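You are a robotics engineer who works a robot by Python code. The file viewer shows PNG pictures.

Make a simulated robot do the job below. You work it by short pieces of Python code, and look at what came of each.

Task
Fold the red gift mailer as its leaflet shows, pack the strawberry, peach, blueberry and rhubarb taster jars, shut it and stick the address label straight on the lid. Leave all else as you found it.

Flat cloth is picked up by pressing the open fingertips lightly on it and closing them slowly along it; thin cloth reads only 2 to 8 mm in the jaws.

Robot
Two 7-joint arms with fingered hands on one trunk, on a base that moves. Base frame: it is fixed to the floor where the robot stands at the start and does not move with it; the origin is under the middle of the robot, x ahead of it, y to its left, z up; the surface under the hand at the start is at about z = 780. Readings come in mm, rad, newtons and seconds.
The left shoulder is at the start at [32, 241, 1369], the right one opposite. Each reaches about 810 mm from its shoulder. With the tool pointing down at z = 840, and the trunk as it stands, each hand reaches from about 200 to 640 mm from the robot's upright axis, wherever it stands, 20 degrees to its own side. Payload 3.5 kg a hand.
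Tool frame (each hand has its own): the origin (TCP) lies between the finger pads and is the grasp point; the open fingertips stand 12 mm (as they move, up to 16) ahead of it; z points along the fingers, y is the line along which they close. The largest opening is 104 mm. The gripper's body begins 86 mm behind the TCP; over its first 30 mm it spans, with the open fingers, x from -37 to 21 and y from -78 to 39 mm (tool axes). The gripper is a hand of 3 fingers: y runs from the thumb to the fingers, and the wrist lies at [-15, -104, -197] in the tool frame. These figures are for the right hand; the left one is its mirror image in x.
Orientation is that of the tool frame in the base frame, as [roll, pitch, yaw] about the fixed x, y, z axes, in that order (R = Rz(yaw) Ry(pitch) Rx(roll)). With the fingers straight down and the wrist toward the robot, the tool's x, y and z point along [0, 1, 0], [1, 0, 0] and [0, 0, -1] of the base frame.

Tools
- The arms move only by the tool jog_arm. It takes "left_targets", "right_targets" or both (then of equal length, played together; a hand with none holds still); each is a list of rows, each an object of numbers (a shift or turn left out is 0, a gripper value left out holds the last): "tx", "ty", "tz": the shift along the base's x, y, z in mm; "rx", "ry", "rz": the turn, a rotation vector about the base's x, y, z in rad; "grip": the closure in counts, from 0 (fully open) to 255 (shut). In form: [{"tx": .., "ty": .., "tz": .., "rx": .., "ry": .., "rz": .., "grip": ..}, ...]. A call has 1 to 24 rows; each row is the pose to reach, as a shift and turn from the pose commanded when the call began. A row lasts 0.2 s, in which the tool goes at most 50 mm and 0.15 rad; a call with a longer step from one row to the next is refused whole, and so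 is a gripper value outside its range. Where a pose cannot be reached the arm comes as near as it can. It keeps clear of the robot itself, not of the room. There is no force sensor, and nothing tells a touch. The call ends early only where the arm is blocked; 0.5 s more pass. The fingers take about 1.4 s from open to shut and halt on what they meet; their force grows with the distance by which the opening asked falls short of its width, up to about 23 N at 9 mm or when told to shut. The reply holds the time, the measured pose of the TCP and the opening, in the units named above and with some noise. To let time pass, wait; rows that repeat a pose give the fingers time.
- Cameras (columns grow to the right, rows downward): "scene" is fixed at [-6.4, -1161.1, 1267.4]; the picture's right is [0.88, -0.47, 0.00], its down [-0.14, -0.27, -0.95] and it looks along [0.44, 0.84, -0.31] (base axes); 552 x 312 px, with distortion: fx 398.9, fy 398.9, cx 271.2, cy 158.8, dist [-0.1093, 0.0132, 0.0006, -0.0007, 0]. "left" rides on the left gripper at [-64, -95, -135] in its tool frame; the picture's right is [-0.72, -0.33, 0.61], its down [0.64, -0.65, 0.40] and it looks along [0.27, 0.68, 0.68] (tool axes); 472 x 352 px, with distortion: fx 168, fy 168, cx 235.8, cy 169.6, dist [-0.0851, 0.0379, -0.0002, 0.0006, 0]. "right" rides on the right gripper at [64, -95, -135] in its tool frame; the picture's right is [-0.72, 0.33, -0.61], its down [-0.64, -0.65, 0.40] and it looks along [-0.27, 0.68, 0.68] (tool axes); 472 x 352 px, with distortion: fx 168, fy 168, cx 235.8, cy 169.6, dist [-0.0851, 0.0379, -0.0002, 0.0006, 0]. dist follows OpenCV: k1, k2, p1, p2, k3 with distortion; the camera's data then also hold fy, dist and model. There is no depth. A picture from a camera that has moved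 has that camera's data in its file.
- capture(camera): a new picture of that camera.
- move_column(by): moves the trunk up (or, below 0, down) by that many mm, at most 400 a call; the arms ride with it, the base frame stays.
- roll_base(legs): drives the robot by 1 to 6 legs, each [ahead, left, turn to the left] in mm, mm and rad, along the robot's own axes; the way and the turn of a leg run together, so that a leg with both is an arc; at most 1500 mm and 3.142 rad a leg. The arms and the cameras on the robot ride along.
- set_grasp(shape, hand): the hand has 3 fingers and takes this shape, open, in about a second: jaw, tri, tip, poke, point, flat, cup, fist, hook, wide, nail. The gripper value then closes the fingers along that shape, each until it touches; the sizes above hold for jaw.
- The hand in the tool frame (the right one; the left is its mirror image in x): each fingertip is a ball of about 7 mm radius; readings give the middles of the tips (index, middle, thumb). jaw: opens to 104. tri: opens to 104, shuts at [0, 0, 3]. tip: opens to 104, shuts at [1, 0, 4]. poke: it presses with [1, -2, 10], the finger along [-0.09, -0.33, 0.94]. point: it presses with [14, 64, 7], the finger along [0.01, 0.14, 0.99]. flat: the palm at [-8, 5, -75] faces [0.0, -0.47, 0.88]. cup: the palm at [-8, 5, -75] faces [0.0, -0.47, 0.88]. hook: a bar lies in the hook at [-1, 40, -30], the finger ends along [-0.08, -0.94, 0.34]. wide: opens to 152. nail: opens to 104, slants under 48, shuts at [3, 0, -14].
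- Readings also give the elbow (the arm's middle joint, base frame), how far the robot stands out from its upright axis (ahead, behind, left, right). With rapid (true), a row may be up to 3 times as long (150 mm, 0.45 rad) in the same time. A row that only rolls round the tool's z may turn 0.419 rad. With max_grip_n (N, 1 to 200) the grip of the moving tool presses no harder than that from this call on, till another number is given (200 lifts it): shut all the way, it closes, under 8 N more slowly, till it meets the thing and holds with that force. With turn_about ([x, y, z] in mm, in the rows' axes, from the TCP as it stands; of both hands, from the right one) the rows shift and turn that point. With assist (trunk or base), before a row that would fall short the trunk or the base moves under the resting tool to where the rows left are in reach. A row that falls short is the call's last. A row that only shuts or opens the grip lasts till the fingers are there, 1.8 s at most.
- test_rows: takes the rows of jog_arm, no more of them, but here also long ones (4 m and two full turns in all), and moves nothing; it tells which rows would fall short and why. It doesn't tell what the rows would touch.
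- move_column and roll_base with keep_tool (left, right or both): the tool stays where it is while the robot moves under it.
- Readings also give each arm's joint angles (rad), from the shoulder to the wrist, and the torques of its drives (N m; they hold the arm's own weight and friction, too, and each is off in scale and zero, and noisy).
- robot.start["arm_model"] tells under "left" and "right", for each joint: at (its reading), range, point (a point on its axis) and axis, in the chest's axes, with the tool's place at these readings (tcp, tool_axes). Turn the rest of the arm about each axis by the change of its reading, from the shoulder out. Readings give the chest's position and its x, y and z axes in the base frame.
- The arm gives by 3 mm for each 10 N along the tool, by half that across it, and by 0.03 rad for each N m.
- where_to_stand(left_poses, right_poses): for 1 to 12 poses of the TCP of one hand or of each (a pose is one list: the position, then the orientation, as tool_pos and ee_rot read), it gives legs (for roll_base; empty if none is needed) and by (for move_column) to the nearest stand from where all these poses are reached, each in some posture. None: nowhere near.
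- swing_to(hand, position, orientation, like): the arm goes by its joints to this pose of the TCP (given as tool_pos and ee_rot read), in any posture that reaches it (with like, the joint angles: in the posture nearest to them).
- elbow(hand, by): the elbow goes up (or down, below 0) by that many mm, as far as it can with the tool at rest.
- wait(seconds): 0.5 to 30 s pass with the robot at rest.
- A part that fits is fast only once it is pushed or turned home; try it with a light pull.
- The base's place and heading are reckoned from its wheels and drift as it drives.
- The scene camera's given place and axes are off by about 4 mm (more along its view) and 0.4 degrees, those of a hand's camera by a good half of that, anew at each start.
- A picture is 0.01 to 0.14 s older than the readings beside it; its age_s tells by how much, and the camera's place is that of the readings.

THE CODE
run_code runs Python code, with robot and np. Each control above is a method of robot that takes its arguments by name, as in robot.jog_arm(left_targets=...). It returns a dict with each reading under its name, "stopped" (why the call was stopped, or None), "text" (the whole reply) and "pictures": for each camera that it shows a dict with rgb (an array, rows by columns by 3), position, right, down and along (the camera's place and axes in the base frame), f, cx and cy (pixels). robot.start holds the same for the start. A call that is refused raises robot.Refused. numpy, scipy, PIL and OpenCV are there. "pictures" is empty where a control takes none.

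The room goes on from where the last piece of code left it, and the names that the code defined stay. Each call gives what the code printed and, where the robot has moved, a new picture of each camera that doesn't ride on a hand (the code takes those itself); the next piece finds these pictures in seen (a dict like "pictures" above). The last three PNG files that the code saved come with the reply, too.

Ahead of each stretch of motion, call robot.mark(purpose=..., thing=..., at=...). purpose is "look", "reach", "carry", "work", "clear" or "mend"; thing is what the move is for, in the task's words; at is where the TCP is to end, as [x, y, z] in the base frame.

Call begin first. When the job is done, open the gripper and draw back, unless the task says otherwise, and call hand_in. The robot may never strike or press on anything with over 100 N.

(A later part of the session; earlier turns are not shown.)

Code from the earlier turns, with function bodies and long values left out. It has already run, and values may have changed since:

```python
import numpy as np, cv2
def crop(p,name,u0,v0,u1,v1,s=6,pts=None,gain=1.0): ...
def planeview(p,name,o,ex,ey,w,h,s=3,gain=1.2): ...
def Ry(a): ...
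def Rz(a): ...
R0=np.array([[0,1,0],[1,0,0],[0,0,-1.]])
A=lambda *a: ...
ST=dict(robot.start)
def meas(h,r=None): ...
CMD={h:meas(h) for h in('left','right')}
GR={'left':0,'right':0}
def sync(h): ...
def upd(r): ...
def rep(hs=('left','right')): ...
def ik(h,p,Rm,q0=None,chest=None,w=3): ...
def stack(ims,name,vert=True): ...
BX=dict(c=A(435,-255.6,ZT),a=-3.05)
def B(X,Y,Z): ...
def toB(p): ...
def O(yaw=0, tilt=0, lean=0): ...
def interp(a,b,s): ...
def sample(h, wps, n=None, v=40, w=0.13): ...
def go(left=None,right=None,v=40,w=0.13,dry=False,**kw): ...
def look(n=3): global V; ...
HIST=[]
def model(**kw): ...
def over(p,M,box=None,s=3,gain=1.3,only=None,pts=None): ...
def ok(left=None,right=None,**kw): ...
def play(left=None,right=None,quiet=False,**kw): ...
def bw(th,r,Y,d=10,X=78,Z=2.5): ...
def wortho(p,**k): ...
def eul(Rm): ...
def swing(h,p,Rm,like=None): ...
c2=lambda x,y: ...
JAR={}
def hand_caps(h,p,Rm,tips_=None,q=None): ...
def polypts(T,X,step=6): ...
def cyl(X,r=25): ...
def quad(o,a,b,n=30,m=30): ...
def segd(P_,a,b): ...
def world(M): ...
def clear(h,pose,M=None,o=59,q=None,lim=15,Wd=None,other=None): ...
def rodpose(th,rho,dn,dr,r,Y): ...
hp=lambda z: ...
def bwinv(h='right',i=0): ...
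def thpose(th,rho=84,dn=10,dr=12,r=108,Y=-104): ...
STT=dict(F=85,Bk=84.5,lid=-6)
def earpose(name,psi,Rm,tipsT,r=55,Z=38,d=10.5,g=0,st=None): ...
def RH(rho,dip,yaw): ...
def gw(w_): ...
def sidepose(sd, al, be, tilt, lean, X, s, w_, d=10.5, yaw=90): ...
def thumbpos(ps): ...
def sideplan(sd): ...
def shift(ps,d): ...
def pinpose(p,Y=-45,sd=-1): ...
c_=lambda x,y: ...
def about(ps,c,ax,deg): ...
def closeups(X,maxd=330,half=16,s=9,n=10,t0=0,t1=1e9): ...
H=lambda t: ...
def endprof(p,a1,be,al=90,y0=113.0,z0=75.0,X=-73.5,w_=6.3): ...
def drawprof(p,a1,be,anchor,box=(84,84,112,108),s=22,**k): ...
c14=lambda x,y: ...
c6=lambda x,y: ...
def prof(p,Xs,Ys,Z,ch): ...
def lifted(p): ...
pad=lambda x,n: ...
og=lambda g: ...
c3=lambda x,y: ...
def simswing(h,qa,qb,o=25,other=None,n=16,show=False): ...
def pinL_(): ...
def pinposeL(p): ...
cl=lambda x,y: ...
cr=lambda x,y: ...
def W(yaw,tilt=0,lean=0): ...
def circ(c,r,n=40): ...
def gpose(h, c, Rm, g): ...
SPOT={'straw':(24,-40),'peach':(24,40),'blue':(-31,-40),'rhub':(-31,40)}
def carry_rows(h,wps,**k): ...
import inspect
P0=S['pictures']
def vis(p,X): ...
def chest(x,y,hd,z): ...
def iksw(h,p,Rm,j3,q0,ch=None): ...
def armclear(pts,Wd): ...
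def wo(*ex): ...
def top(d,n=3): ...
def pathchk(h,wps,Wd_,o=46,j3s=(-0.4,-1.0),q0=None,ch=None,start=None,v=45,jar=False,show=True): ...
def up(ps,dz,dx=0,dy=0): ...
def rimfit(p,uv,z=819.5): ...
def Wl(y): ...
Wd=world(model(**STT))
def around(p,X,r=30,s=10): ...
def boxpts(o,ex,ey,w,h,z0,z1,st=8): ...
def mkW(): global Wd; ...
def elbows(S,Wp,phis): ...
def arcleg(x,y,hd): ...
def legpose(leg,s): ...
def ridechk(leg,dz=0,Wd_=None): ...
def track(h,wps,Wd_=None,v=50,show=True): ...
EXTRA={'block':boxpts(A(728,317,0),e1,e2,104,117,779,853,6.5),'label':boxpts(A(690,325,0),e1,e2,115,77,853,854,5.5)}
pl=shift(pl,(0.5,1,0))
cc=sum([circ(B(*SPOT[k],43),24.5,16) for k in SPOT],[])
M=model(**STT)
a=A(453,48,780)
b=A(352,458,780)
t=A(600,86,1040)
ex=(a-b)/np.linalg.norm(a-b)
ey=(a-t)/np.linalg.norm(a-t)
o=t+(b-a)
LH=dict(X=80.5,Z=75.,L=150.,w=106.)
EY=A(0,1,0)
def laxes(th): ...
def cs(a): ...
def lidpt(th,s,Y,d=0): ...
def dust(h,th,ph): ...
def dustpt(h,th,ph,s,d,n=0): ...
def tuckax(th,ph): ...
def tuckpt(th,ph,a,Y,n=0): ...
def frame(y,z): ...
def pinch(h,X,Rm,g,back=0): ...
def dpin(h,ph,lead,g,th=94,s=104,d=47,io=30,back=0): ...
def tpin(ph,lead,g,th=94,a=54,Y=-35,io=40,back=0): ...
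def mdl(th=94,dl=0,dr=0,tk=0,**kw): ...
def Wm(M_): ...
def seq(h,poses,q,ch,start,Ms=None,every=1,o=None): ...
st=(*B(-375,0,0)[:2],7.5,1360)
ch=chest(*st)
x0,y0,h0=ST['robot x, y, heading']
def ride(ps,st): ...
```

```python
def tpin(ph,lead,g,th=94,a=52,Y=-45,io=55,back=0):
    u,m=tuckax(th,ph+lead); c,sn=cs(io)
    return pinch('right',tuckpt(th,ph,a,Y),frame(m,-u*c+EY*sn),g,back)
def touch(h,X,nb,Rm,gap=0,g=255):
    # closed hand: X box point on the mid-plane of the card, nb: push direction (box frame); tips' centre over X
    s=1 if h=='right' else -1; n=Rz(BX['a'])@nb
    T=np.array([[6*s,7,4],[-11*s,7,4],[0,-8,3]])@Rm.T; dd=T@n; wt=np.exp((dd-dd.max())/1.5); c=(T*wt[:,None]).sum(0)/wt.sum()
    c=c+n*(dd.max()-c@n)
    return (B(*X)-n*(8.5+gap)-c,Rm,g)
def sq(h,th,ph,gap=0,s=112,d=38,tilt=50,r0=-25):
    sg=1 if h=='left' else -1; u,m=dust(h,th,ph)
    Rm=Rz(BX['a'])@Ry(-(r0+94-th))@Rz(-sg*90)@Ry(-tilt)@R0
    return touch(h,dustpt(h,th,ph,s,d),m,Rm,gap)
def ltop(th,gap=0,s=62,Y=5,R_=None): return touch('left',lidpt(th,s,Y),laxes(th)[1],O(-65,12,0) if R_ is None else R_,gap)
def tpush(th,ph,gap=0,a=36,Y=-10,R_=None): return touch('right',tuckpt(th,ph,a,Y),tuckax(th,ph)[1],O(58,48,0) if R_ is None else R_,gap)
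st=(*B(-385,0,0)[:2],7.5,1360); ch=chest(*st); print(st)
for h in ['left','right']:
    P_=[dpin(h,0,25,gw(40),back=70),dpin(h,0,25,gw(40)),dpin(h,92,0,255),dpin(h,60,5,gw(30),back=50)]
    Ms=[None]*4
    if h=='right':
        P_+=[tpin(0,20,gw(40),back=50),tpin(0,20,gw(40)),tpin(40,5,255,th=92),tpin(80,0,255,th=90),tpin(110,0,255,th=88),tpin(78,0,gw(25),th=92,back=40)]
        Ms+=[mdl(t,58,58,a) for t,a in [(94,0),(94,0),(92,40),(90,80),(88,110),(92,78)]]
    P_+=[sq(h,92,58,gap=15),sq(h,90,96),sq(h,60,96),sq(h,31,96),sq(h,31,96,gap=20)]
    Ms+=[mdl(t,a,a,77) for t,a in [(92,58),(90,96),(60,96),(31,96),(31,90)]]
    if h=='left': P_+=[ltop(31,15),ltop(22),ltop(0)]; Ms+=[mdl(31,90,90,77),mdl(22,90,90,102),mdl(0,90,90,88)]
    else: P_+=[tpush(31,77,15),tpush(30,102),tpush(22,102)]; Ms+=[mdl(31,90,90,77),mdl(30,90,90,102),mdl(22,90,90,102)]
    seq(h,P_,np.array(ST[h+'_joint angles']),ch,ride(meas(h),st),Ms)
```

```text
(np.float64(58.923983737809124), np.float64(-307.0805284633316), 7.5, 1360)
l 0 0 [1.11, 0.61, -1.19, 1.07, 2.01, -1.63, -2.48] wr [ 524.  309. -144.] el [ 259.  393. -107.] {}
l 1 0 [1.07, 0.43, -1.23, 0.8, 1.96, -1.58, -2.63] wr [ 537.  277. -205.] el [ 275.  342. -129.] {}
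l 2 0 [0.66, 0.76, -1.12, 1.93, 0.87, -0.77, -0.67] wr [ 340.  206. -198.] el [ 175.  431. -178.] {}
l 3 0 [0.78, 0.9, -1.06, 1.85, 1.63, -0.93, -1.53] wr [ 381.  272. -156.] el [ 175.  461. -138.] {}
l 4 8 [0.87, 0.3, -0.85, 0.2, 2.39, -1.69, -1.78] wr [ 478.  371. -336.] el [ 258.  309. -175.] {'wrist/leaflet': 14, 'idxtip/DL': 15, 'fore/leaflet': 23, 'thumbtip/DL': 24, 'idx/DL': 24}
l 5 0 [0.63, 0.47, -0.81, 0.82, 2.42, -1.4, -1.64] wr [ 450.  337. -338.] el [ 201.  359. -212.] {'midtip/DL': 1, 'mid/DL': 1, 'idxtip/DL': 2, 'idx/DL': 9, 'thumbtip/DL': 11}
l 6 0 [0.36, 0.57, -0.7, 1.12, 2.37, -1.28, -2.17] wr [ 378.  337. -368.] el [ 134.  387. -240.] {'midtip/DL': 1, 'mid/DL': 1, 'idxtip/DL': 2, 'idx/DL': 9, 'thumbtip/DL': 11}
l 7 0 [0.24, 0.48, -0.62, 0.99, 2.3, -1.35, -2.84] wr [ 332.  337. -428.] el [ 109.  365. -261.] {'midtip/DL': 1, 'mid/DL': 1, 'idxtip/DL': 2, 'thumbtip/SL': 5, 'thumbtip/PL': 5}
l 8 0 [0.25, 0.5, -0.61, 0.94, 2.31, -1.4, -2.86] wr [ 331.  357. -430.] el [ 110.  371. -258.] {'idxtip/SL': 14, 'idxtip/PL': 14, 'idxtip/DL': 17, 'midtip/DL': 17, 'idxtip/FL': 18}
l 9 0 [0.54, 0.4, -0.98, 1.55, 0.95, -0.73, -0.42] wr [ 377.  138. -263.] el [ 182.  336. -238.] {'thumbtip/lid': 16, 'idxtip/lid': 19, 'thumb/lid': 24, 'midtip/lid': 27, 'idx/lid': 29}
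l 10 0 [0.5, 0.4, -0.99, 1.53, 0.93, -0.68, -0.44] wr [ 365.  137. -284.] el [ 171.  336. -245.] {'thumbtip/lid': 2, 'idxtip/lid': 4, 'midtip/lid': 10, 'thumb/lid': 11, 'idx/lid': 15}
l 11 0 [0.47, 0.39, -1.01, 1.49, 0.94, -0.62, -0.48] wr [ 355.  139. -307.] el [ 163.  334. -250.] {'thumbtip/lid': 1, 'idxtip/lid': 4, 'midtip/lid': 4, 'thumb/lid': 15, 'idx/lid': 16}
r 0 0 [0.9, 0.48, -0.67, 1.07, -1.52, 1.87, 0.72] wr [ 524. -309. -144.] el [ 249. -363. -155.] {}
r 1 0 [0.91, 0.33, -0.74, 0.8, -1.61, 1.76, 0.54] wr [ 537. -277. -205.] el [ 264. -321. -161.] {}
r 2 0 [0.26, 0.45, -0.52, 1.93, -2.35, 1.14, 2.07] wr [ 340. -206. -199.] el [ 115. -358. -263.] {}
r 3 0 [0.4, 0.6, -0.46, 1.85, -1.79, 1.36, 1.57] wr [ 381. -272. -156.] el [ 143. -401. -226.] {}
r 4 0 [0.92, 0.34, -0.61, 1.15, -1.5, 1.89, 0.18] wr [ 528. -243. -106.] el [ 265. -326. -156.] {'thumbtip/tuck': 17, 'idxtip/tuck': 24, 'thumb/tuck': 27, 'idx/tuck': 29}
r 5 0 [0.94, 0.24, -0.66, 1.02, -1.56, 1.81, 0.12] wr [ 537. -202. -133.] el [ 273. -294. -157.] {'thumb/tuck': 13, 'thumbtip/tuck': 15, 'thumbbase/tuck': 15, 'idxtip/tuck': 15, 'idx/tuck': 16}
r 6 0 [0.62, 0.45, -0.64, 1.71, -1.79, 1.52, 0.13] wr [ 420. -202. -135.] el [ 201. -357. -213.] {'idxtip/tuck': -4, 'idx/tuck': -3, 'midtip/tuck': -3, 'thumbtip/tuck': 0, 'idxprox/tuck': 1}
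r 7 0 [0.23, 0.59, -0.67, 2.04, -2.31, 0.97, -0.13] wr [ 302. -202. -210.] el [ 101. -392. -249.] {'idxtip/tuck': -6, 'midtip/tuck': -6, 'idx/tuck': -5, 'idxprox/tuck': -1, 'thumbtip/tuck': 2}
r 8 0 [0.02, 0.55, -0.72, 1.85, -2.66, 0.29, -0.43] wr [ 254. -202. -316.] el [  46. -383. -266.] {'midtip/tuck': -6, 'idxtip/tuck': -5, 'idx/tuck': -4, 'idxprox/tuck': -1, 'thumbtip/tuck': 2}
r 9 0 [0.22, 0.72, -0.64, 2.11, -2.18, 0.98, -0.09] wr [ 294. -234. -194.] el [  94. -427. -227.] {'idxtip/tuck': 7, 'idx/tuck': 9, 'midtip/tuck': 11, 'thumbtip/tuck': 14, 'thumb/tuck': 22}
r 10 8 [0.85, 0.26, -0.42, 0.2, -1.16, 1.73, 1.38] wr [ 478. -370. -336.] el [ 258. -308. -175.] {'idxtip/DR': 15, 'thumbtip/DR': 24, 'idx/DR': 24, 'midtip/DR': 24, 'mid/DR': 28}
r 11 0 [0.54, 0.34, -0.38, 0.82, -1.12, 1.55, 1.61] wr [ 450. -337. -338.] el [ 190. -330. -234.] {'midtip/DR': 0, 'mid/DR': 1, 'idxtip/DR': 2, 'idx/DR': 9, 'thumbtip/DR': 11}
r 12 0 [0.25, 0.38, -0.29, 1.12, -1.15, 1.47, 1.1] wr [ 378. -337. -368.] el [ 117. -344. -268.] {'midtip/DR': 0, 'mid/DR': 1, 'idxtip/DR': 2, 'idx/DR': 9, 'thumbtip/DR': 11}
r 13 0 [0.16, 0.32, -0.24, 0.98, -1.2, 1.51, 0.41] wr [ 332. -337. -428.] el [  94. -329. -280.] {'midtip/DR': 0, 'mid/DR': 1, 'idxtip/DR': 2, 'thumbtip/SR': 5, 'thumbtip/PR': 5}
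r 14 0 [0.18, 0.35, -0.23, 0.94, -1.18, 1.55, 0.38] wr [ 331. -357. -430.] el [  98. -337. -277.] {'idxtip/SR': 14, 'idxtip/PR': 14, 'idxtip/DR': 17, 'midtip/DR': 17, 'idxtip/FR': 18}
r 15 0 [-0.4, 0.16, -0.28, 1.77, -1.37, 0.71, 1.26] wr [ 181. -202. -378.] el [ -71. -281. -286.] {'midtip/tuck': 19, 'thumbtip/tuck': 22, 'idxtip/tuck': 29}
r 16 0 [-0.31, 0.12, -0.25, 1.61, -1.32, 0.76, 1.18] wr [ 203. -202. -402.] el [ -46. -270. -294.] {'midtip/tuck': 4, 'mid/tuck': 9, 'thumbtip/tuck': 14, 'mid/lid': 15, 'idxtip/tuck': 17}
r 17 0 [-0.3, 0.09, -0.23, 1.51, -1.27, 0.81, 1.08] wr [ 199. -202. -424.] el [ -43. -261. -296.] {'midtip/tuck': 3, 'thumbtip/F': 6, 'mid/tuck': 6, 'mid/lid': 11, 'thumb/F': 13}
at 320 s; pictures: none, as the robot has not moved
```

```python
def sq(h,th,ph,gap=0,s=112,d=38,tilt=48):
    sg=1 if h=='left' else -1; u,m=dust(h,th,ph)
    Rm=Rz(BX['a'])@Ry(-(2+(94-th)*0.55))@Rz(-sg*90)@Ry(-tilt)@R0
    return touch(h,dustpt(h,th,ph,s,d),m,Rm,gap)
def tpush(th,ph,gap=0,a=36,Y=-10,R_=None): return touch('right',tuckpt(th,ph,a,Y),tuckax(th,ph)[1],O(62,45,0) if R_ is None else R_,gap)
st=(*B(-395,0,0)[:2],7.5,1300); ch=chest(*st); print(st)
for h in ['left','right']:
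    P_=[dpin(h,0,25,gw(40),back=70),dpin(h,0,25,gw(40)),dpin(h,92,0,255),dpin(h,60,5,gw(30),back=50)]
    Ms=[mdl(94,a,a) for a in [0,0,92,58]]
    if h=='right':
        P_+=[tpin(0,20,gw(40),back=50),tpin(0,20,gw(40)),tpin(40,5,255,th=92),tpin(80,0,255,th=90),tpin(110,0,255,th=88),tpin(78,0,gw(25),th=92,back=40)]
        Ms+=[None]*6
    P_+=[sq(h,92,58,gap=15),sq(h,90,96),sq(h,60,96),sq(h,31,96),sq(h,31,96,gap=20)]
    Ms+=[mdl(t,a,a,77) for t,a in [(92,58),(90,96),(60,96),(31,96),(31,90)]]
    if h=='left': P_+=[ltop(31,15),ltop(22),ltop(0)]; Ms+=[mdl(31,90,90,77),mdl(22,90,90,102),mdl(0,90,90,88)]
    else: P_+=[tpush(31,77,15),tpush(30,102),tpush(22,102)]; Ms+=[mdl(31,90,90,77),mdl(30,90,90,102),mdl(22,90,90,102)]
    s0=ride(meas(h),st); s0=(s0[0]+A(0,0,-60),s0[1])
    seq(h,P_,np.array(ST[h+'_joint angles']),ch,s0,Ms)
```

```text
(np.float64(49.00953512407102), np.float64(-308.3857903855321), 7.5, 1300)
l 0 0 [1.21, 0.68, -1.15, 1.22, 2.05, -1.68, -2.34] wr [520. 309. -67.] el [259. 410. -78.] {}
l 1 0 [1.15, 0.54, -1.19, 1.05, 1.99, -1.61, -2.45] wr [ 535.  277. -128.] el [ 273.  373. -102.] {'thumb/DL': 11, 'midtip/DL': 12, 'thumbtip/DL': 13, 'idxtip/DL': 19, 'idx/DL': 20}
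l 2 0 [0.83, 0.82, -1.13, 2.08, 0.92, -0.88, -0.55] wr [ 338.  206. -128.] el [ 193.  444. -143.] {'thumbtip/DL': -2, 'idxtip/DL': -2, 'idx/DL': -1, 'midtip/DL': -1, 'thumb/DL': 5}
l 3 0 [0.92, 0.95, -1.04, 1.97, 1.67, -1.0, -1.4] wr [378. 272. -85.] el [ 183.  472. -107.] {'thumbtip/DL': 27}
l 4 0 [0.7, 0.64, -0.78, 1.07, 2.43, -1.34, -1.86] wr [ 468.  370. -247.] el [ 198.  405. -181.] {'idxtip/DL': 15, 'idx/DL': 21, 'midtip/DL': 24, 'mid/DL': 24, 'thumbtip/DL': 27}
l 5 0 [0.58, 0.69, -0.78, 1.34, 2.42, -1.16, -1.83] wr [ 432.  335. -251.] el [ 170.  418. -194.] {'midtip/DL': 1, 'mid/DL': 1, 'idxtip/DL': 3, 'idx/DL': 10, 'thumbtip/DL': 11}
l 6 0 [0.33, 0.74, -0.69, 1.5, 2.39, -1.09, -2.19] wr [ 368.  335. -291.] el [ 117.  431. -214.] {'midtip/DL': 1, 'mid/DL': 1, 'idxtip/DL': 2, 'idx/DL': 9, 'thumbtip/DL': 11}
l 7 0 [0.19, 0.67, -0.63, 1.41, 2.35, -1.13, -2.62] wr [ 333.  335. -352.] el [  89.  414. -238.] {'midtip/DL': 0, 'mid/DL': 0, 'idxtip/DL': 2, 'thumbtip/SL': 5, 'thumbtip/PL': 5}
l 8 0 [0.18, 0.69, -0.61, 1.38, 2.37, -1.18, -2.65] wr [ 332.  355. -353.] el [  87.  421. -234.] {'idxtip/SL': 14, 'idxtip/PL': 14, 'idxtip/DL': 17, 'midtip/DL': 17, 'mid/DL': 17}
l 9 0 [0.64, 0.46, -0.98, 1.74, 0.91, -0.85, -0.24] wr [ 377.  138. -191.] el [ 201.  354. -215.] {'thumbtip/lid': 16, 'idxtip/lid': 19, 'thumb/lid': 24, 'midtip/lid': 27, 'idx/lid': 29}
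l 10 0 [0.59, 0.47, -1.0, 1.74, 0.87, -0.81, -0.25] wr [ 365.  137. -213.] el [ 189.  355. -223.] {'thumbtip/lid': 2, 'idxtip/lid': 4, 'midtip/lid': 10, 'thumb/lid': 11, 'idx/lid': 15}
l 11 0 [0.55, 0.47, -1.01, 1.72, 0.85, -0.75, -0.27] wr [ 356.  139. -236.] el [ 179.  355. -231.] {'thumbtip/lid': 1, 'idxtip/lid': 4, 'midtip/lid': 4, 'thumb/lid': 15, 'idx/lid': 16}
r 0 0 [0.97, 0.52, -0.63, 1.22, -1.44, 1.94, 0.88] wr [ 520. -309.  -67.] el [ 256. -376. -133.] {}
r 1 0 [0.95, 0.41, -0.7, 1.04, -1.54, 1.84, 0.75] wr [ 535. -277. -128.] el [ 263. -344. -147.] {'thumb/DR': 11, 'midtip/DR': 12, 'thumbtip/DR': 13, 'idxtip/DR': 19, 'idx/DR': 20}
r 2 0 [0.38, 0.49, -0.52, 2.07, -2.31, 1.28, 2.22] wr [ 338. -206. -128.] el [ 144. -371. -244.] {'thumbtip/DR': -2, 'midtip/DR': -2, 'idxtip/DR': -1, 'idx/DR': -1, 'thumb/DR': 5}
r 3 0 [0.51, 0.63, -0.42, 1.97, -1.74, 1.46, 1.73] wr [ 378. -272.  -85.] el [ 166. -409. -206.] {'thumbtip/DR': 27}
r 4 0 [1.01, 0.35, -0.56, 1.26, -1.44, 1.96, 0.35] wr [ 522. -243.  -29.] el [ 277. -330. -132.] {}
r 5 0 [1.01, 0.26, -0.61, 1.16, -1.51, 1.88, 0.29] wr [ 532. -202.  -56.] el [ 283. -302. -136.] {}
r 6 0 [0.73, 0.45, -0.59, 1.81, -1.74, 1.63, 0.27] wr [ 416. -202.  -62.] el [ 223. -357. -192.] {}
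r 7 0 [0.33, 0.61, -0.63, 2.19, -2.29, 1.13, 0.0] wr [ 300. -202. -141.] el [ 126. -398. -236.] {}
r 8 0 [0.04, 0.6, -0.67, 2.08, -2.74, 0.48, -0.3] wr [ 256. -202. -248.] el [  54. -395. -258.] {}
r 9 0 [0.32, 0.74, -0.58, 2.26, -2.14, 1.14, 0.03] wr [ 292. -234. -125.] el [ 116. -433. -214.] {}
r 10 0 [0.57, 0.47, -0.36, 1.07, -1.08, 1.5, 1.42] wr [ 468. -370. -247.] el [ 190. -369. -215.] {'idxtip/DR': 15, 'idx/DR': 21, 'midtip/DR': 24, 'mid/DR': 24, 'thumbtip/DR': 27}
r 11 0 [0.42, 0.48, -0.35, 1.33, -1.1, 1.37, 1.48] wr [ 432. -335. -251.] el [ 155. -372. -238.] {'midtip/DR': 0, 'mid/DR': 1, 'idxtip/DR': 2, 'idx/DR': 10, 'thumbtip/DR': 11}
r 12 0 [0.17, 0.5, -0.27, 1.5, -1.13, 1.33, 1.14] wr [ 368. -335. -291.] el [  93. -377. -260.] {'midtip/DR': 0, 'mid/DR': 1, 'idxtip/DR': 2, 'idx/DR': 9, 'thumbtip/DR': 11}
r 13 0 [0.06, 0.43, -0.24, 1.41, -1.16, 1.36, 0.68] wr [ 333. -335. -351.] el [  65. -361. -274.] {'midtip/DR': 0, 'mid/DR': 0, 'idxtip/DR': 2, 'thumbtip/SR': 5, 'thumbtip/PR': 5}
r 14 0 [0.06, 0.46, -0.21, 1.38, -1.13, 1.4, 0.66] wr [ 332. -355. -353.] el [  65. -369. -271.] {'idxtip/SR': 14, 'idxtip/PR': 14, 'idxtip/DR': 17, 'midtip/DR': 17, 'mid/DR': 17}
r 15 0 [-0.35, 0.32, -0.36, 2.05, -1.64, 0.64, 1.71] wr [ 199. -207. -300.] el [ -54. -325. -281.] {'midtip/tuck': 19, 'thumbtip/tuck': 23, 'idxtip/tuck': 30}
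r 16 0 [-0.28, 0.28, -0.34, 1.91, -1.56, 0.67, 1.61] wr [ 221. -207. -323.] el [ -35. -313. -289.] {'midtip/tuck': 4, 'mid/tuck': 8, 'thumbtip/tuck': 14, 'mid/lid': 14, 'midtip/lid': 16}
r 17 0 [-0.29, 0.24, -0.33, 1.83, -1.5, 0.69, 1.49] wr [ 218. -207. -345.] el [ -38. -305. -290.] {'midtip/tuck': 3, 'thumbtip/F': 6, 'mid/tuck': 6, 'mid/lid': 10, 'thumb/F': 13}
at 320 s; pictures: none, as the robot has not moved
```

```python
mkW()
wl=[(A(420,-150,1000),W(-90,-4,4),gw(50)),(A(478,-30,1125),W(-140,0,12),gw(40))]
print(track('left',wl)); print(ok(left=wl))
pathchk('left',wl,Wd,o=None,j3s=(-1.2,),v=60)
leg=arcleg(*st[:3]); print(leg)
```

```text
[ 410. -183.  952.] 0 [0.85, 0.5, -1.23, 1.69, 0.5, -1.19, 0.8] [ 525.  155. 1174.] {'upper/leaflet': 87, 'fore/leaflet': 97}
[ 418. -157.  990.] 0 [0.89, 0.63, -1.23, 1.88, 0.6, -1.2, 0.67] [ 553.  178. 1195.] {'upper/leaflet': 99, 'fore/leaflet': 109}
[ 429. -131. 1020.] 0 [0.93, 0.77, -1.22, 2.01, 0.73, -1.14, 0.5] [ 576.  207. 1218.] {'upper/leaflet': 120, 'fore/leaflet': 130}
[ 441. -106. 1046.] 0 [0.96, 0.91, -1.2, 2.1, 0.89, -1.06, 0.27] [ 593.  239. 1243.] {'upper/leaflet': 147, 'fore/leaflet': 155}
[ 454.  -81. 1072.] 0 [1.0, 1.05, -1.17, 2.17, 1.1, -0.99, 0.0] [ 604.  271. 1268.] {'upper/leaflet': 175, 'fore/leaflet': 181}
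[ 466.  -55. 1099.] 0 [1.02, 1.17, -1.13, 2.2, 1.35, -0.95, -0.32] [ 609.  301. 1290.] {'upper/leaflet': 199, 'fore/leaflet': 204}
[ 478.  -30. 1125.] 0 [1.04, 1.28, -1.07, 2.21, 1.61, -0.98, -0.65] [ 609.  329. 1310.] {'upper/leaflet': 219, 'fore/leaflet': 227}
87
True
[ 411. -180.  957.] [0] [0.83, 0.51, -1.2, 1.72, 0.5, -1.2, 0.77] {'upper/leaflet': 85, 'fore/leaflet': 95}
[ 420. -151.  999.] [0] [0.88, 0.65, -1.2, 1.92, 0.62, -1.21, 0.63] {'upper/leaflet': 99, 'fore/leaflet': 99}
[ 431. -127. 1024.] [0] [0.92, 0.79, -1.2, 2.03, 0.76, -1.13, 0.45] {'upper/leaflet': 99, 'fore/leaflet': 99}
[ 443. -102. 1050.] [0] [0.97, 0.93, -1.2, 2.11, 0.92, -1.04, 0.24] {'upper/leaflet': 99, 'fore/leaflet': 99}
[ 455.  -78. 1075.] [0] [1.02, 1.06, -1.2, 2.17, 1.13, -0.97, -0.02] {'upper/leaflet': 99, 'fore/leaflet': 99}
[ 466.  -54. 1100.] [0] [1.09, 1.18, -1.2, 2.2, 1.37, -0.93, -0.32] {'upper/leaflet': 99, 'fore/leaflet': 99}
[ 478.  -30. 1125.] [0] [1.15, 1.29, -1.2, 2.21, 1.63, -0.94, -0.65] {'upper/leaflet': 99, 'fore/leaflet': 99}
[179.58293579510968, -482.01744154749053, 1.1608996938995748]
at 320 s; pictures: scene
```

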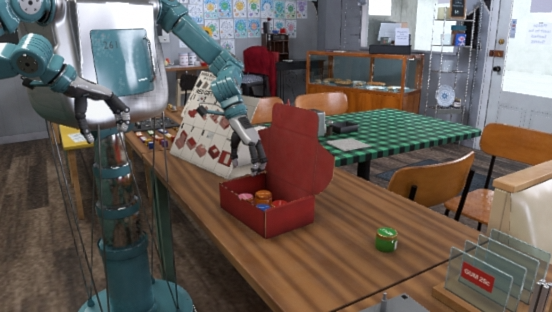

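```python
robot.mark(purpose='reach',thing='dust flaps of the mailer lid',at=[float(x) for x in dpin('left',0,25,0)[0]])
go(left=wl,v=45,w=0.14)
leg=arcleg(*st[:3]); ridechk(leg,0)
```

```text
t 322.5 stopped None
left [ 478.6  -30.  1124.7] err [ 0.6  0.  -0.3] [-0.2  0.1 -0.2] w 40.9 q [1.07, 1.28, -1.11, 2.2, 1.62, -0.96, -0.66] tq [6.75, 3.25, 5.66, 0.19, 0.13, 0.59, -0.05] elb [612.1, 329.1, 1314.4]
   tips [[454.5, -43.1, 1120.0], [464.3, -57.1, 1122.8], [500.6, -11.7, 1121.7]]
94 176 -59 [([479.0, -30.0, 1125.0], {'upper/leaflet': 222}), ([60.0, -212.0, 1055.0], {'fore/F': 520})]
58 123 -51 [([468.0, -25.0, 1125.0], {'upper/leaflet': 215}), ([80.0, -266.0, 1055.0], {'fore/F': 508})]
30 65 -42 [([457.0, -22.0, 1125.0], {'upper/leaflet': 220}), ([107.0, -317.0, 1055.0], {'fore/F': 488})]
10 4 -34 [([445.0, -21.0, 1125.0], {'upper/leaflet': 239}), ([142.0, -363.0, 1055.0], {'fore/F': 463})]
-1 -60 -26 [([434.0, -21.0, 1125.0], {'upper/leaflet': 271}), ([183.0, -403.0, 1055.0], {'fore/F': 440})]
-2 -124 -17 [([422.0, -23.0, 1125.0], {'fore/leaflet': 286}), ([229.0, -437.0, 1055.0], {'fore/F': 422})]
6 -188 -9 [([411.0, -26.0, 1125.0], {'fore/leaflet': 301}), ([280.0, -464.0, 1055.0], {'fore/tuck': 392})]
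23 -250 -1 [([400.0, -31.0, 1125.0], {'fore/leaflet': 318}), ([334.0, -483.0, 1055.0], {'fore/tuck': 359})]
49 -308 8 [([391.0, -38.0, 1125.0], {'fore/tuck': 330}), ([391.0, -495.0, 1055.0], {'fore/tuck': 329})]
at 322 s; pictures: scene
```

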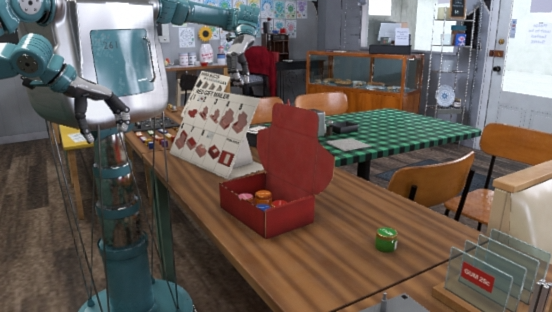

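```python
r=robot.roll_base(legs=[leg]); upd(r); print(r['stopped'],ST['robot x, y, heading'])
r=robot.move_column(by=-60); upd(r); sync('left'); sync('right'); rep()
print(ST['robot x, y, heading'],ST['chest position'],ST['chest axes'])
look(3)
M=model(**STT)
cc=sum([circ(B(*SPOT[k],43),24.5,16) for k in SPOT],[])+circ(JAR['mint'],24.5,16)+circ(JAR['grape'],24.5,16)
ONLY=['base','SL','SR','F','lid','DL','DR','tuck']
stack([over(V['left'],M,s=4,box=(100,100,340,340),only=ONLY,pts=cc),over(V['right'],M,s=4,box=(130,60,370,300),only=ONLY,pts=cc)],'a.png',False)
```

```text
None [47.0, -305.7, 0.122]
t 327.2 stopped None
left [ 394.8  -38.7 1064.5] err [0. 0. 0.] [0. 0. 0.] w 40.9 q [0.76, 1.23, -0.73, 2.24, 1.56, -1.08, -0.64] tq [6.19, 4.73, 5.05, 0.28, 0.11, 0.63, -0.05] elb [120.8, 224.2, 1223.4]
   tips [[397.0, -66.0, 1059.7], [413.7, -62.8, 1062.5], [387.0, -11.2, 1061.6]]
right [ 388.8 -496.2  995. ] err [0. 0. 0.] [0. 0. 0.] w 64.4 q [-0.08, 1.18, -0.14, 2.3, -1.6, 0.94, 2.28] tq [4.28, 6.75, 4.18, 2.26, 0.38, -0.55, 0.04] elb [163.2, -814.1, 1178.4]
   tips [[385.7, -457.7, 995.6], [401.3, -458.3, 997.7], [386.8, -535.4, 986.7]]
[47.1, -306.2, 0.122] [71.1, -303.3, 1301.3] [[0.9909, 0.118, -0.0643], [-0.1182, 0.993, 0.0], [0.0639, 0.0076, 0.9979]]
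at 327 s; pictures: scene, a.png
```

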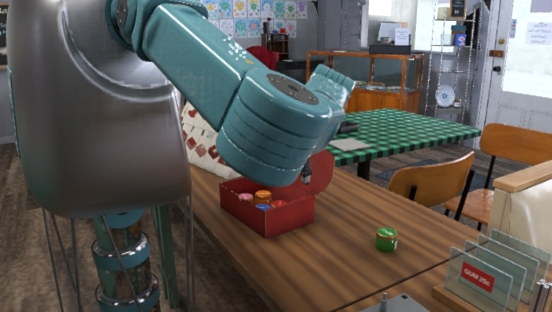

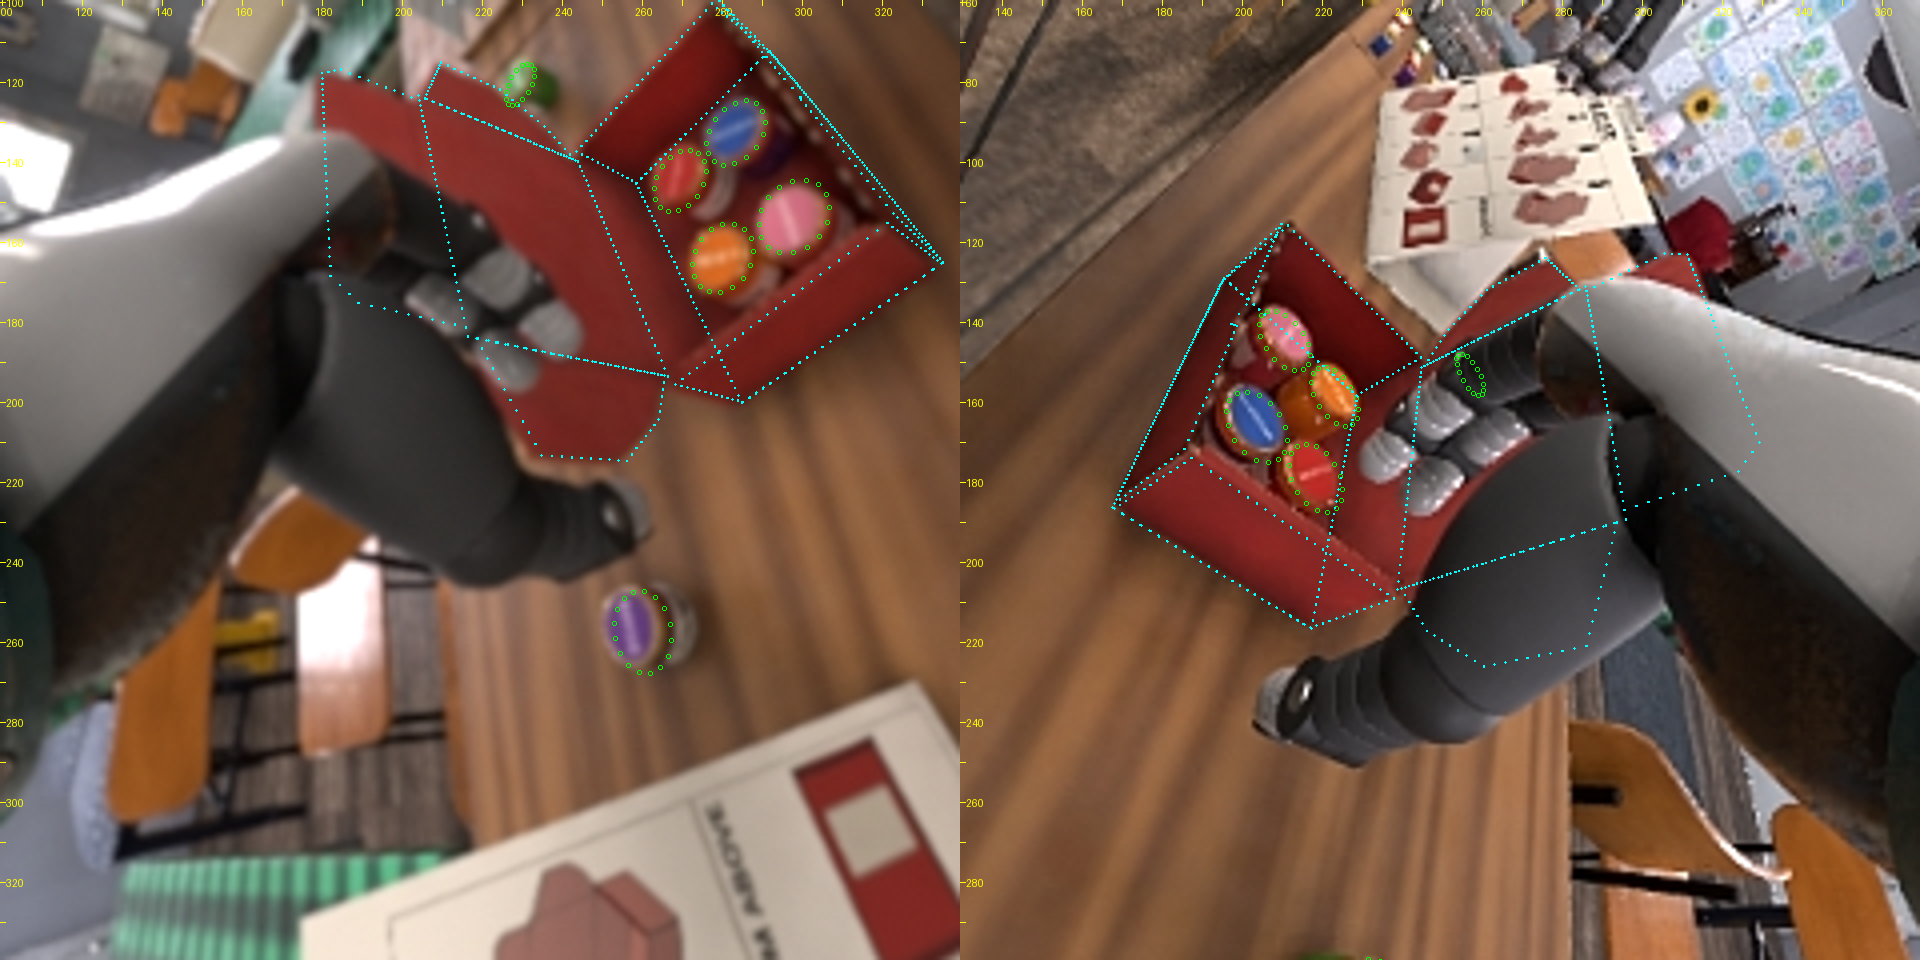

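```python
PLEAF=V['left']
pre={h:dpin(h,0,28,gw(40),back=62) for h in ['left','right']}
wl=[(A(450,-50,1050),interp(meas('left'),pre['left'],0.5)[1],gw(40)),pre['left']]
wr=[(A(470,-470,1030),interp(meas('right'),pre['right'],0.5)[1],gw(45)),pre['right']]
for h,w_ in [('left',wl),('right',wr)]:
    track(h,w_); pathchk(h,w_,Wd,o=None,j3s=(-0.6,),v=40)
print(ok(left=wl+[dpin('left',0,28,gw(40))],right=wr+[dpin('right',0,28,gw(40))]))
```

```text
[ 411.  -42. 1060.] 0 [0.77, 1.16, -0.73, 2.13, 1.66, -1.12, -0.91] [ 136.  217. 1209.] {'fore/leaflet': 266, 'fore/tuck': 278}
[ 426.  -45. 1056.] 0 [0.8, 1.08, -0.73, 2.0, 1.75, -1.21, -1.16] [ 154.  207. 1195.] {'fore/leaflet': 239, 'fore/tuck': 265}
[ 442.  -48. 1052.] 0 [0.84, 0.99, -0.73, 1.86, 1.82, -1.31, -1.39] [ 176.  194. 1184.] {'fore/leaflet': 213, 'fore/tuck': 254}
[ 456.  -52. 1045.] 0 [0.88, 0.9, -0.75, 1.72, 1.86, -1.42, -1.61] [ 197.  179. 1175.] {'fore/leaflet': 187, 'fore/tuck': 241}
[ 468.  -57. 1035.] 0 [0.92, 0.81, -0.78, 1.57, 1.88, -1.54, -1.82] [ 219.  162. 1169.] {'fore/leaflet': 161, 'fore/tuck': 227}
[ 480.  -61. 1026.] 0 [0.97, 0.72, -0.81, 1.41, 1.88, -1.65, -2.03] [ 242.  143. 1167.] {'fore/leaflet': 137, 'fore/tuck': 215}
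[ 492.  -65. 1016.] 0 [1.03, 0.62, -0.85, 1.24, 1.86, -1.76, -2.25] [ 266.  121. 1170.] {'fore/leaflet': 115, 'fore/tuck': 203}
[ 411.  -42. 1060.] [0] [0.68, 1.11, -0.6, 2.13, 1.63, -1.19, -0.9] {'fore/leaflet': 99, 'fore/tuck': 99}
[ 426.  -45. 1056.] [0] [0.71, 1.02, -0.6, 2.0, 1.71, -1.28, -1.15] {'fore/leaflet': 99, 'fore/tuck': 99}
[ 442.  -48. 1052.] [0] [0.75, 0.92, -0.6, 1.86, 1.76, -1.4, -1.37] {'fore/leaflet': 99, 'fore/tuck': 99}
[ 456.  -52. 1045.] [0] [0.79, 0.82, -0.6, 1.72, 1.78, -1.52, -1.58] {'fore/leaflet': 99, 'fore/tuck': 99}
[ 468.  -57. 1035.] [0] [0.83, 0.73, -0.6, 1.57, 1.77, -1.65, -1.79] {'fore/leaflet': 99, 'fore/tuck': 99}
[ 480.  -61. 1026.] [0] [0.87, 0.63, -0.6, 1.41, 1.74, -1.77, -2.0] {'fore/leaflet': 99, 'fore/tuck': 99}
[ 492.  -65. 1016.] [0] [0.93, 0.52, -0.6, 1.24, 1.67, -1.9, -2.22] {'thumbtip/DL': 39, 'fore/leaflet': 99, 'fore/tuck': 99}
[ 412. -489. 1005.] 0 [0.13, 1.09, -0.24, 2.18, -1.49, 1.11, 2.06] [ 188. -797. 1155.] {'fore/DR': 283, 'fore/tuck': 291}
[ 435. -481. 1015.] 0 [0.32, 0.99, -0.31, 2.05, -1.42, 1.28, 1.88] [ 218. -777. 1139.] {'fore/DR': 270, 'fore/tuck': 276}
[ 458. -474. 1025.] 0 [0.49, 0.89, -0.38, 1.9, -1.38, 1.44, 1.71] [ 251. -754. 1131.] {'fore/DR': 261, 'fore/tuck': 263}
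[ 480. -464. 1028.] 0 [0.63, 0.8, -0.45, 1.75, -1.37, 1.57, 1.53] [ 281. -729. 1128.] {'fore/tuck': 248, 'fore/DR': 248}
[ 500. -452. 1024.] 0 [0.74, 0.7, -0.52, 1.58, -1.38, 1.69, 1.33] [ 309. -702. 1129.] {'fore/tuck': 230, 'fore/DR': 233}
[ 520. -440. 1020.] 0 [0.86, 0.61, -0.58, 1.4, -1.4, 1.8, 1.12] [ 336. -674. 1136.] {'fore/tuck': 215, 'fore/DR': 221}
[ 540. -428. 1016.] 0 [0.97, 0.51, -0.65, 1.19, -1.45, 1.89, 0.89] [ 361. -643. 1150.] {'fore/tuck': 202, 'fore/DR': 210}
[ 412. -489. 1005.] [0] [0.37, 1.29, -0.6, 2.18, -1.36, 0.88, 2.02] {'fore/DR': 99, 'fore/tuck': 99}
[ 435. -481. 1015.] [0] [0.49, 1.16, -0.6, 2.05, -1.3, 1.08, 1.83] {'fore/DR': 99, 'fore/tuck': 99}
[ 458. -474. 1025.] [0] [0.61, 1.03, -0.6, 1.9, -1.27, 1.28, 1.67] {'fore/DR': 99, 'fore/tuck': 99}
[ 480. -464. 1028.] [0] [0.7, 0.89, -0.6, 1.75, -1.28, 1.47, 1.5] {'fore/tuck': 99, 'fore/DR': 99}
[ 500. -452. 1024.] [0] [0.78, 0.75, -0.6, 1.58, -1.33, 1.63, 1.32] {'fore/tuck': 99, 'fore/DR': 99}
[ 520. -440. 1020.] [0] [0.86, 0.61, -0.6, 1.4, -1.39, 1.79, 1.12] {'fore/tuck': 99, 'fore/DR': 99}
[ 540. -428. 1016.] [0] [0.95, 0.49, -0.6, 1.19, -1.49, 1.92, 0.9] {'thumbtip/DR': 39, 'fore/tuck': 99, 'fore/DR': 99}
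True
at 327 s; pictures: scene
```

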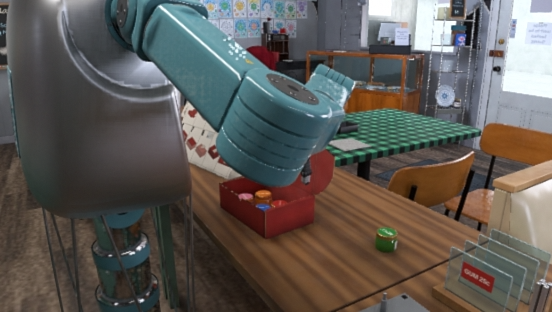

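```python
go(left=wl,right=wr,w=0.14)
look(3)
stack([over(V['left'],M,s=3,box=(140,20,460,352),only=ONLY),over(V['right'],M,s=3,box=(12,20,332,352),only=ONLY)],'a.png',False)
stack([crop(V['left'],None,140,20,460,352,3,gain=1.5),crop(V['right'],None,12,20,332,352,3,gain=1.5)],'b.png',False)
```

```text
t 329.8 stopped None
left [ 491.5  -63.8 1015.8] err [-0.3  1.6  0.1] [-0.1 -0.  -0.2] w 40.9 q [1.03, 0.62, -0.84, 1.23, 1.85, -1.77, -2.25] tq [11.93, 2.64, 4.82, 2.05, 0.61, 0.12, 0.05] elb [264.8, 118.5, 1169.2]
   tips [[467.1, -76.5, 1011.4], [475.4, -89.7, 1018.9], [515.1, -48.0, 1011.3]]
right [ 540.1 -428.2 1014.4] err [ 0.5  0.2 -1.3] [0.1 0.1 0. ] w 41.9 q [1.02, 0.55, -0.78, 1.18, -1.36, 1.83, 0.88] tq [12.36, 2.16, 4.48, 2.79, 0.83, -0.04, 0.13] elb [365.2, -652.1, 1159.6]
   tips [[511.9, -421.5, 1009.4], [517.8, -408.2, 1017.4], [567.0, -436.6, 1009.3]]
at 330 s; pictures: scene, a.png, b.png
```

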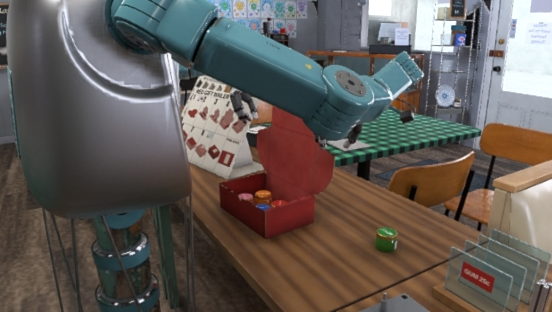

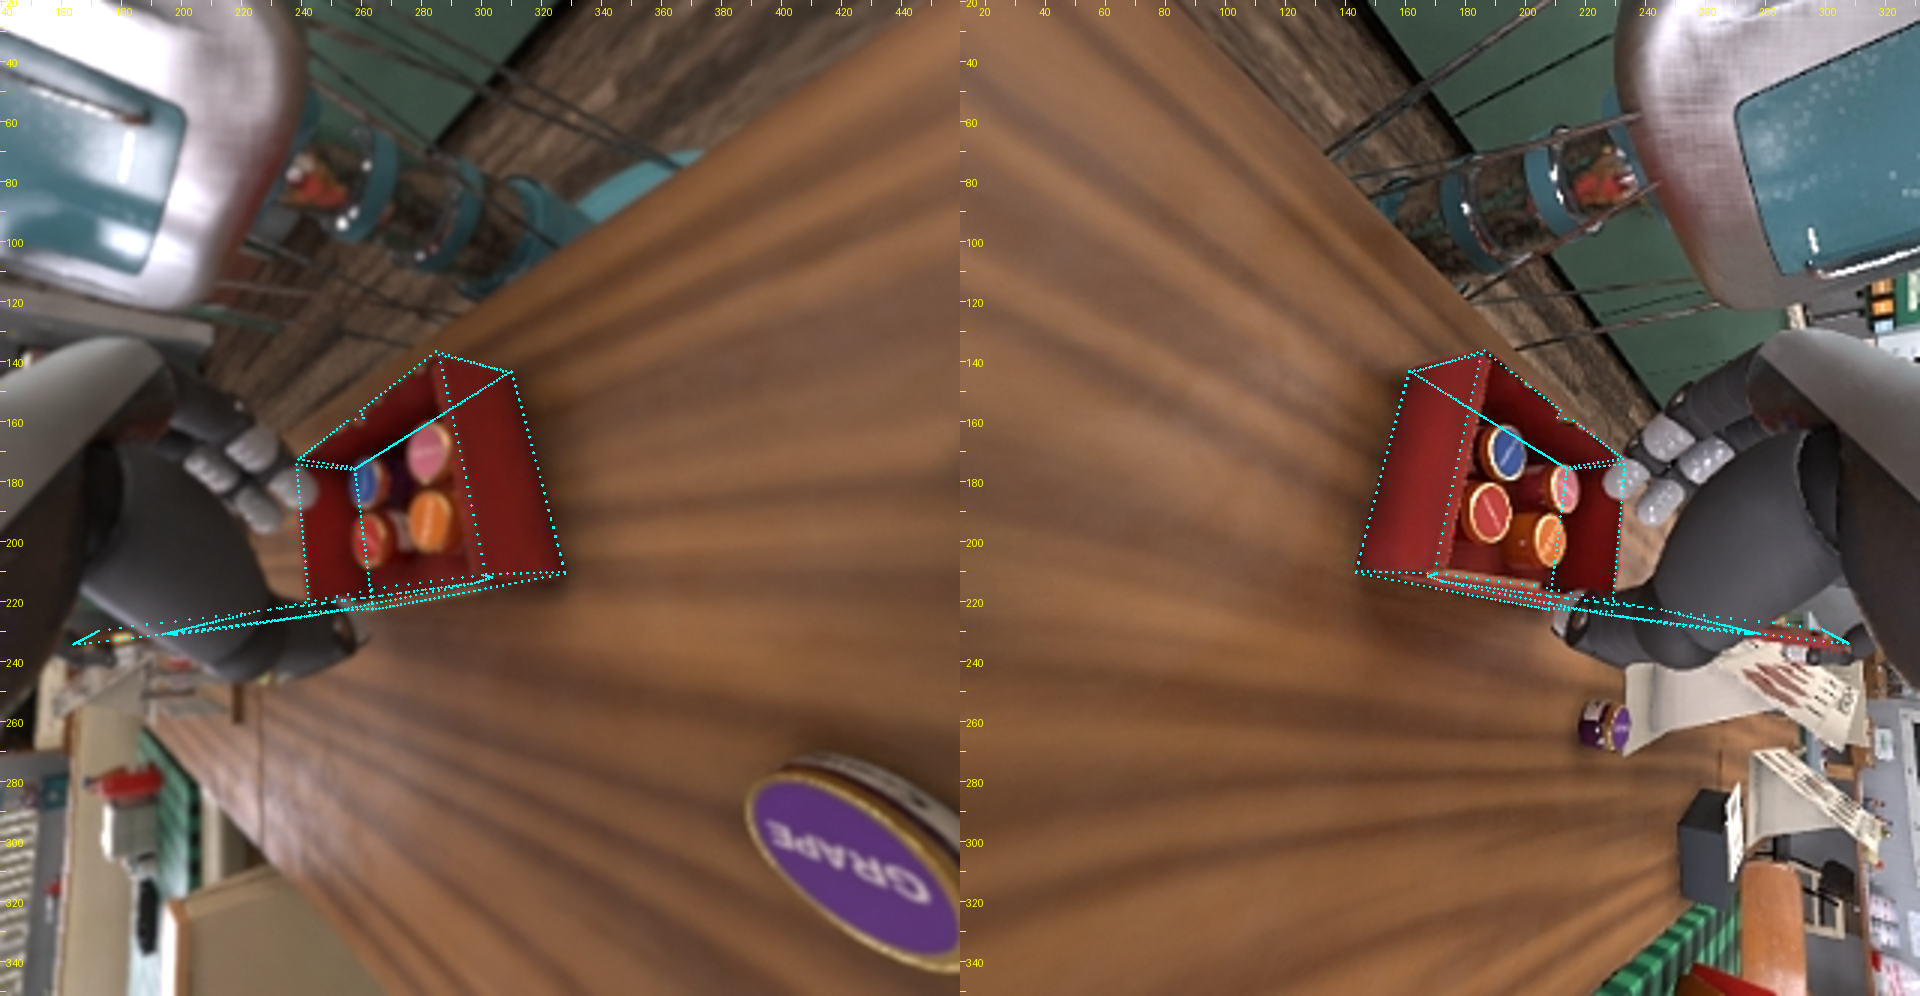

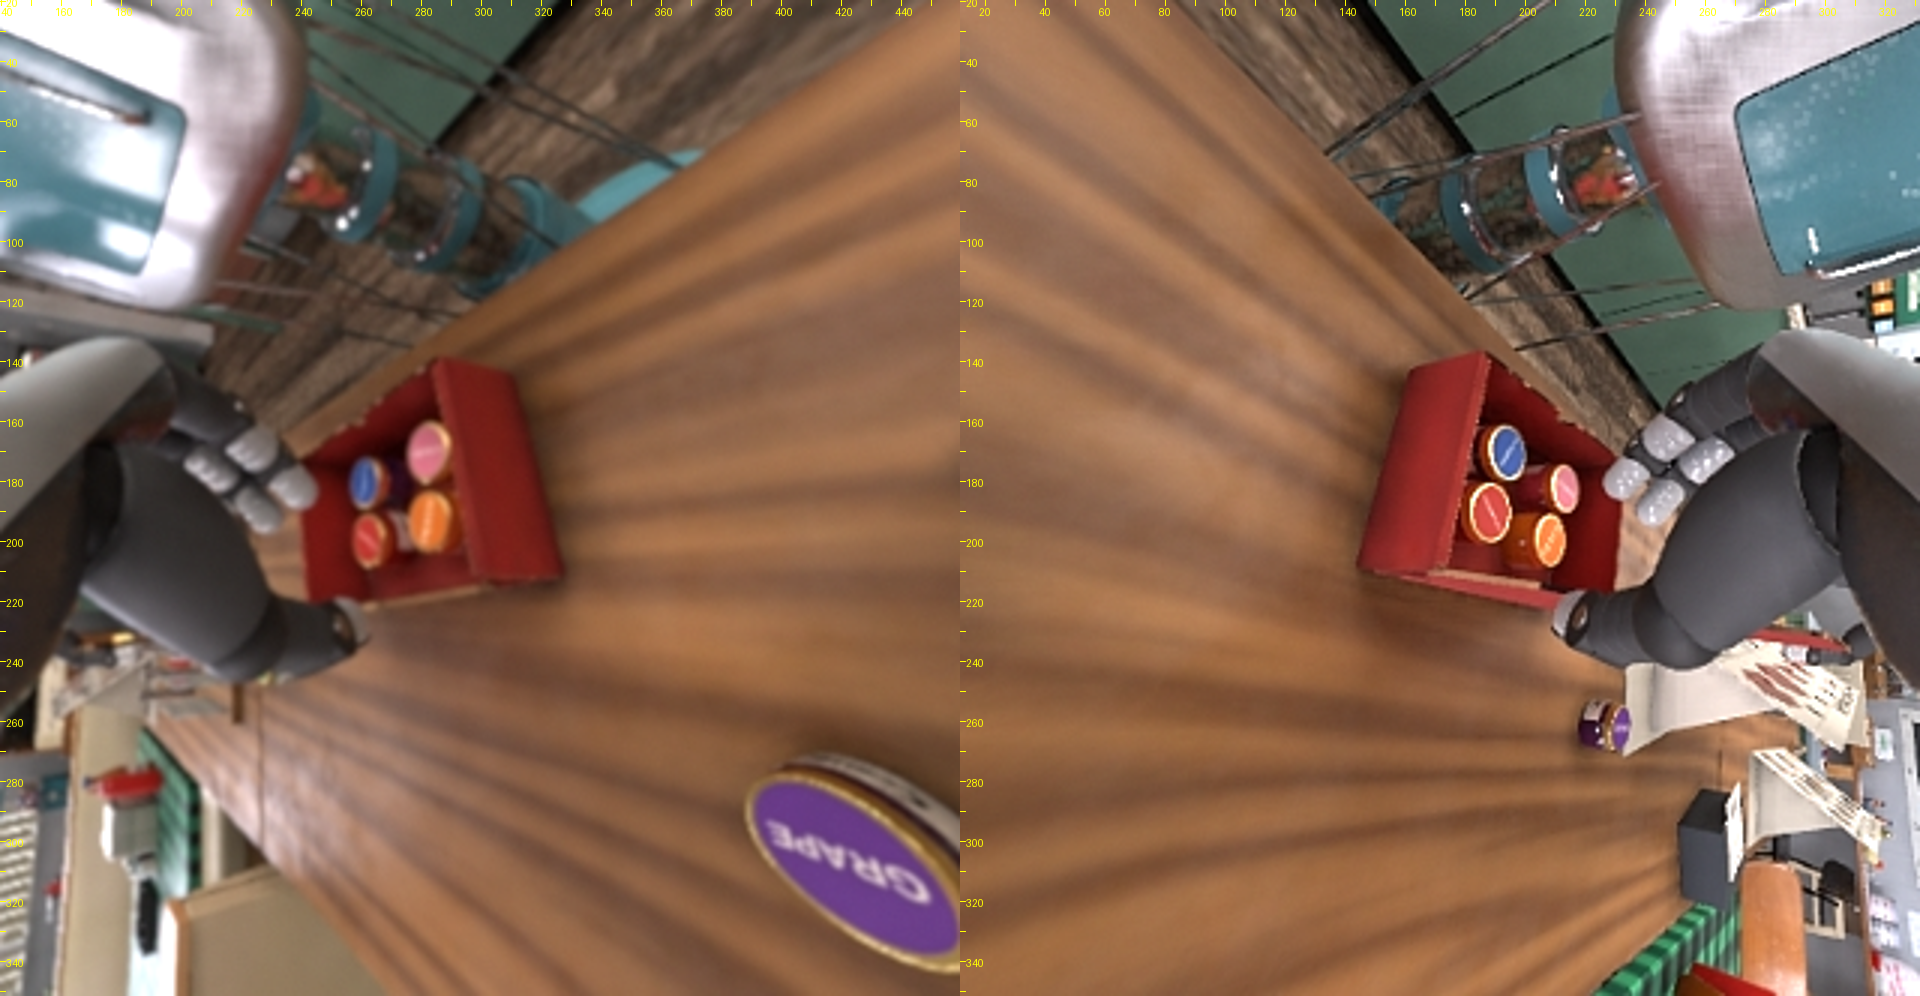

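```python
Va=HIST[-2][1]; Vb=HIST[-1][1]
stack([crop(Vb['left'],None,230,130,335,235,9,gain=1.7),crop(Vb['right'],None,137,130,242,235,9,gain=1.5)],'a.png',False)
stack([crop(Va['left'],None,170,90,340,225,6,gain=1.6),crop(Va['right'],None,160,105,320,225,6,gain=1.5)],'b.png',False)
```

```text
at 330 s; pictures: a.png, b.png
```

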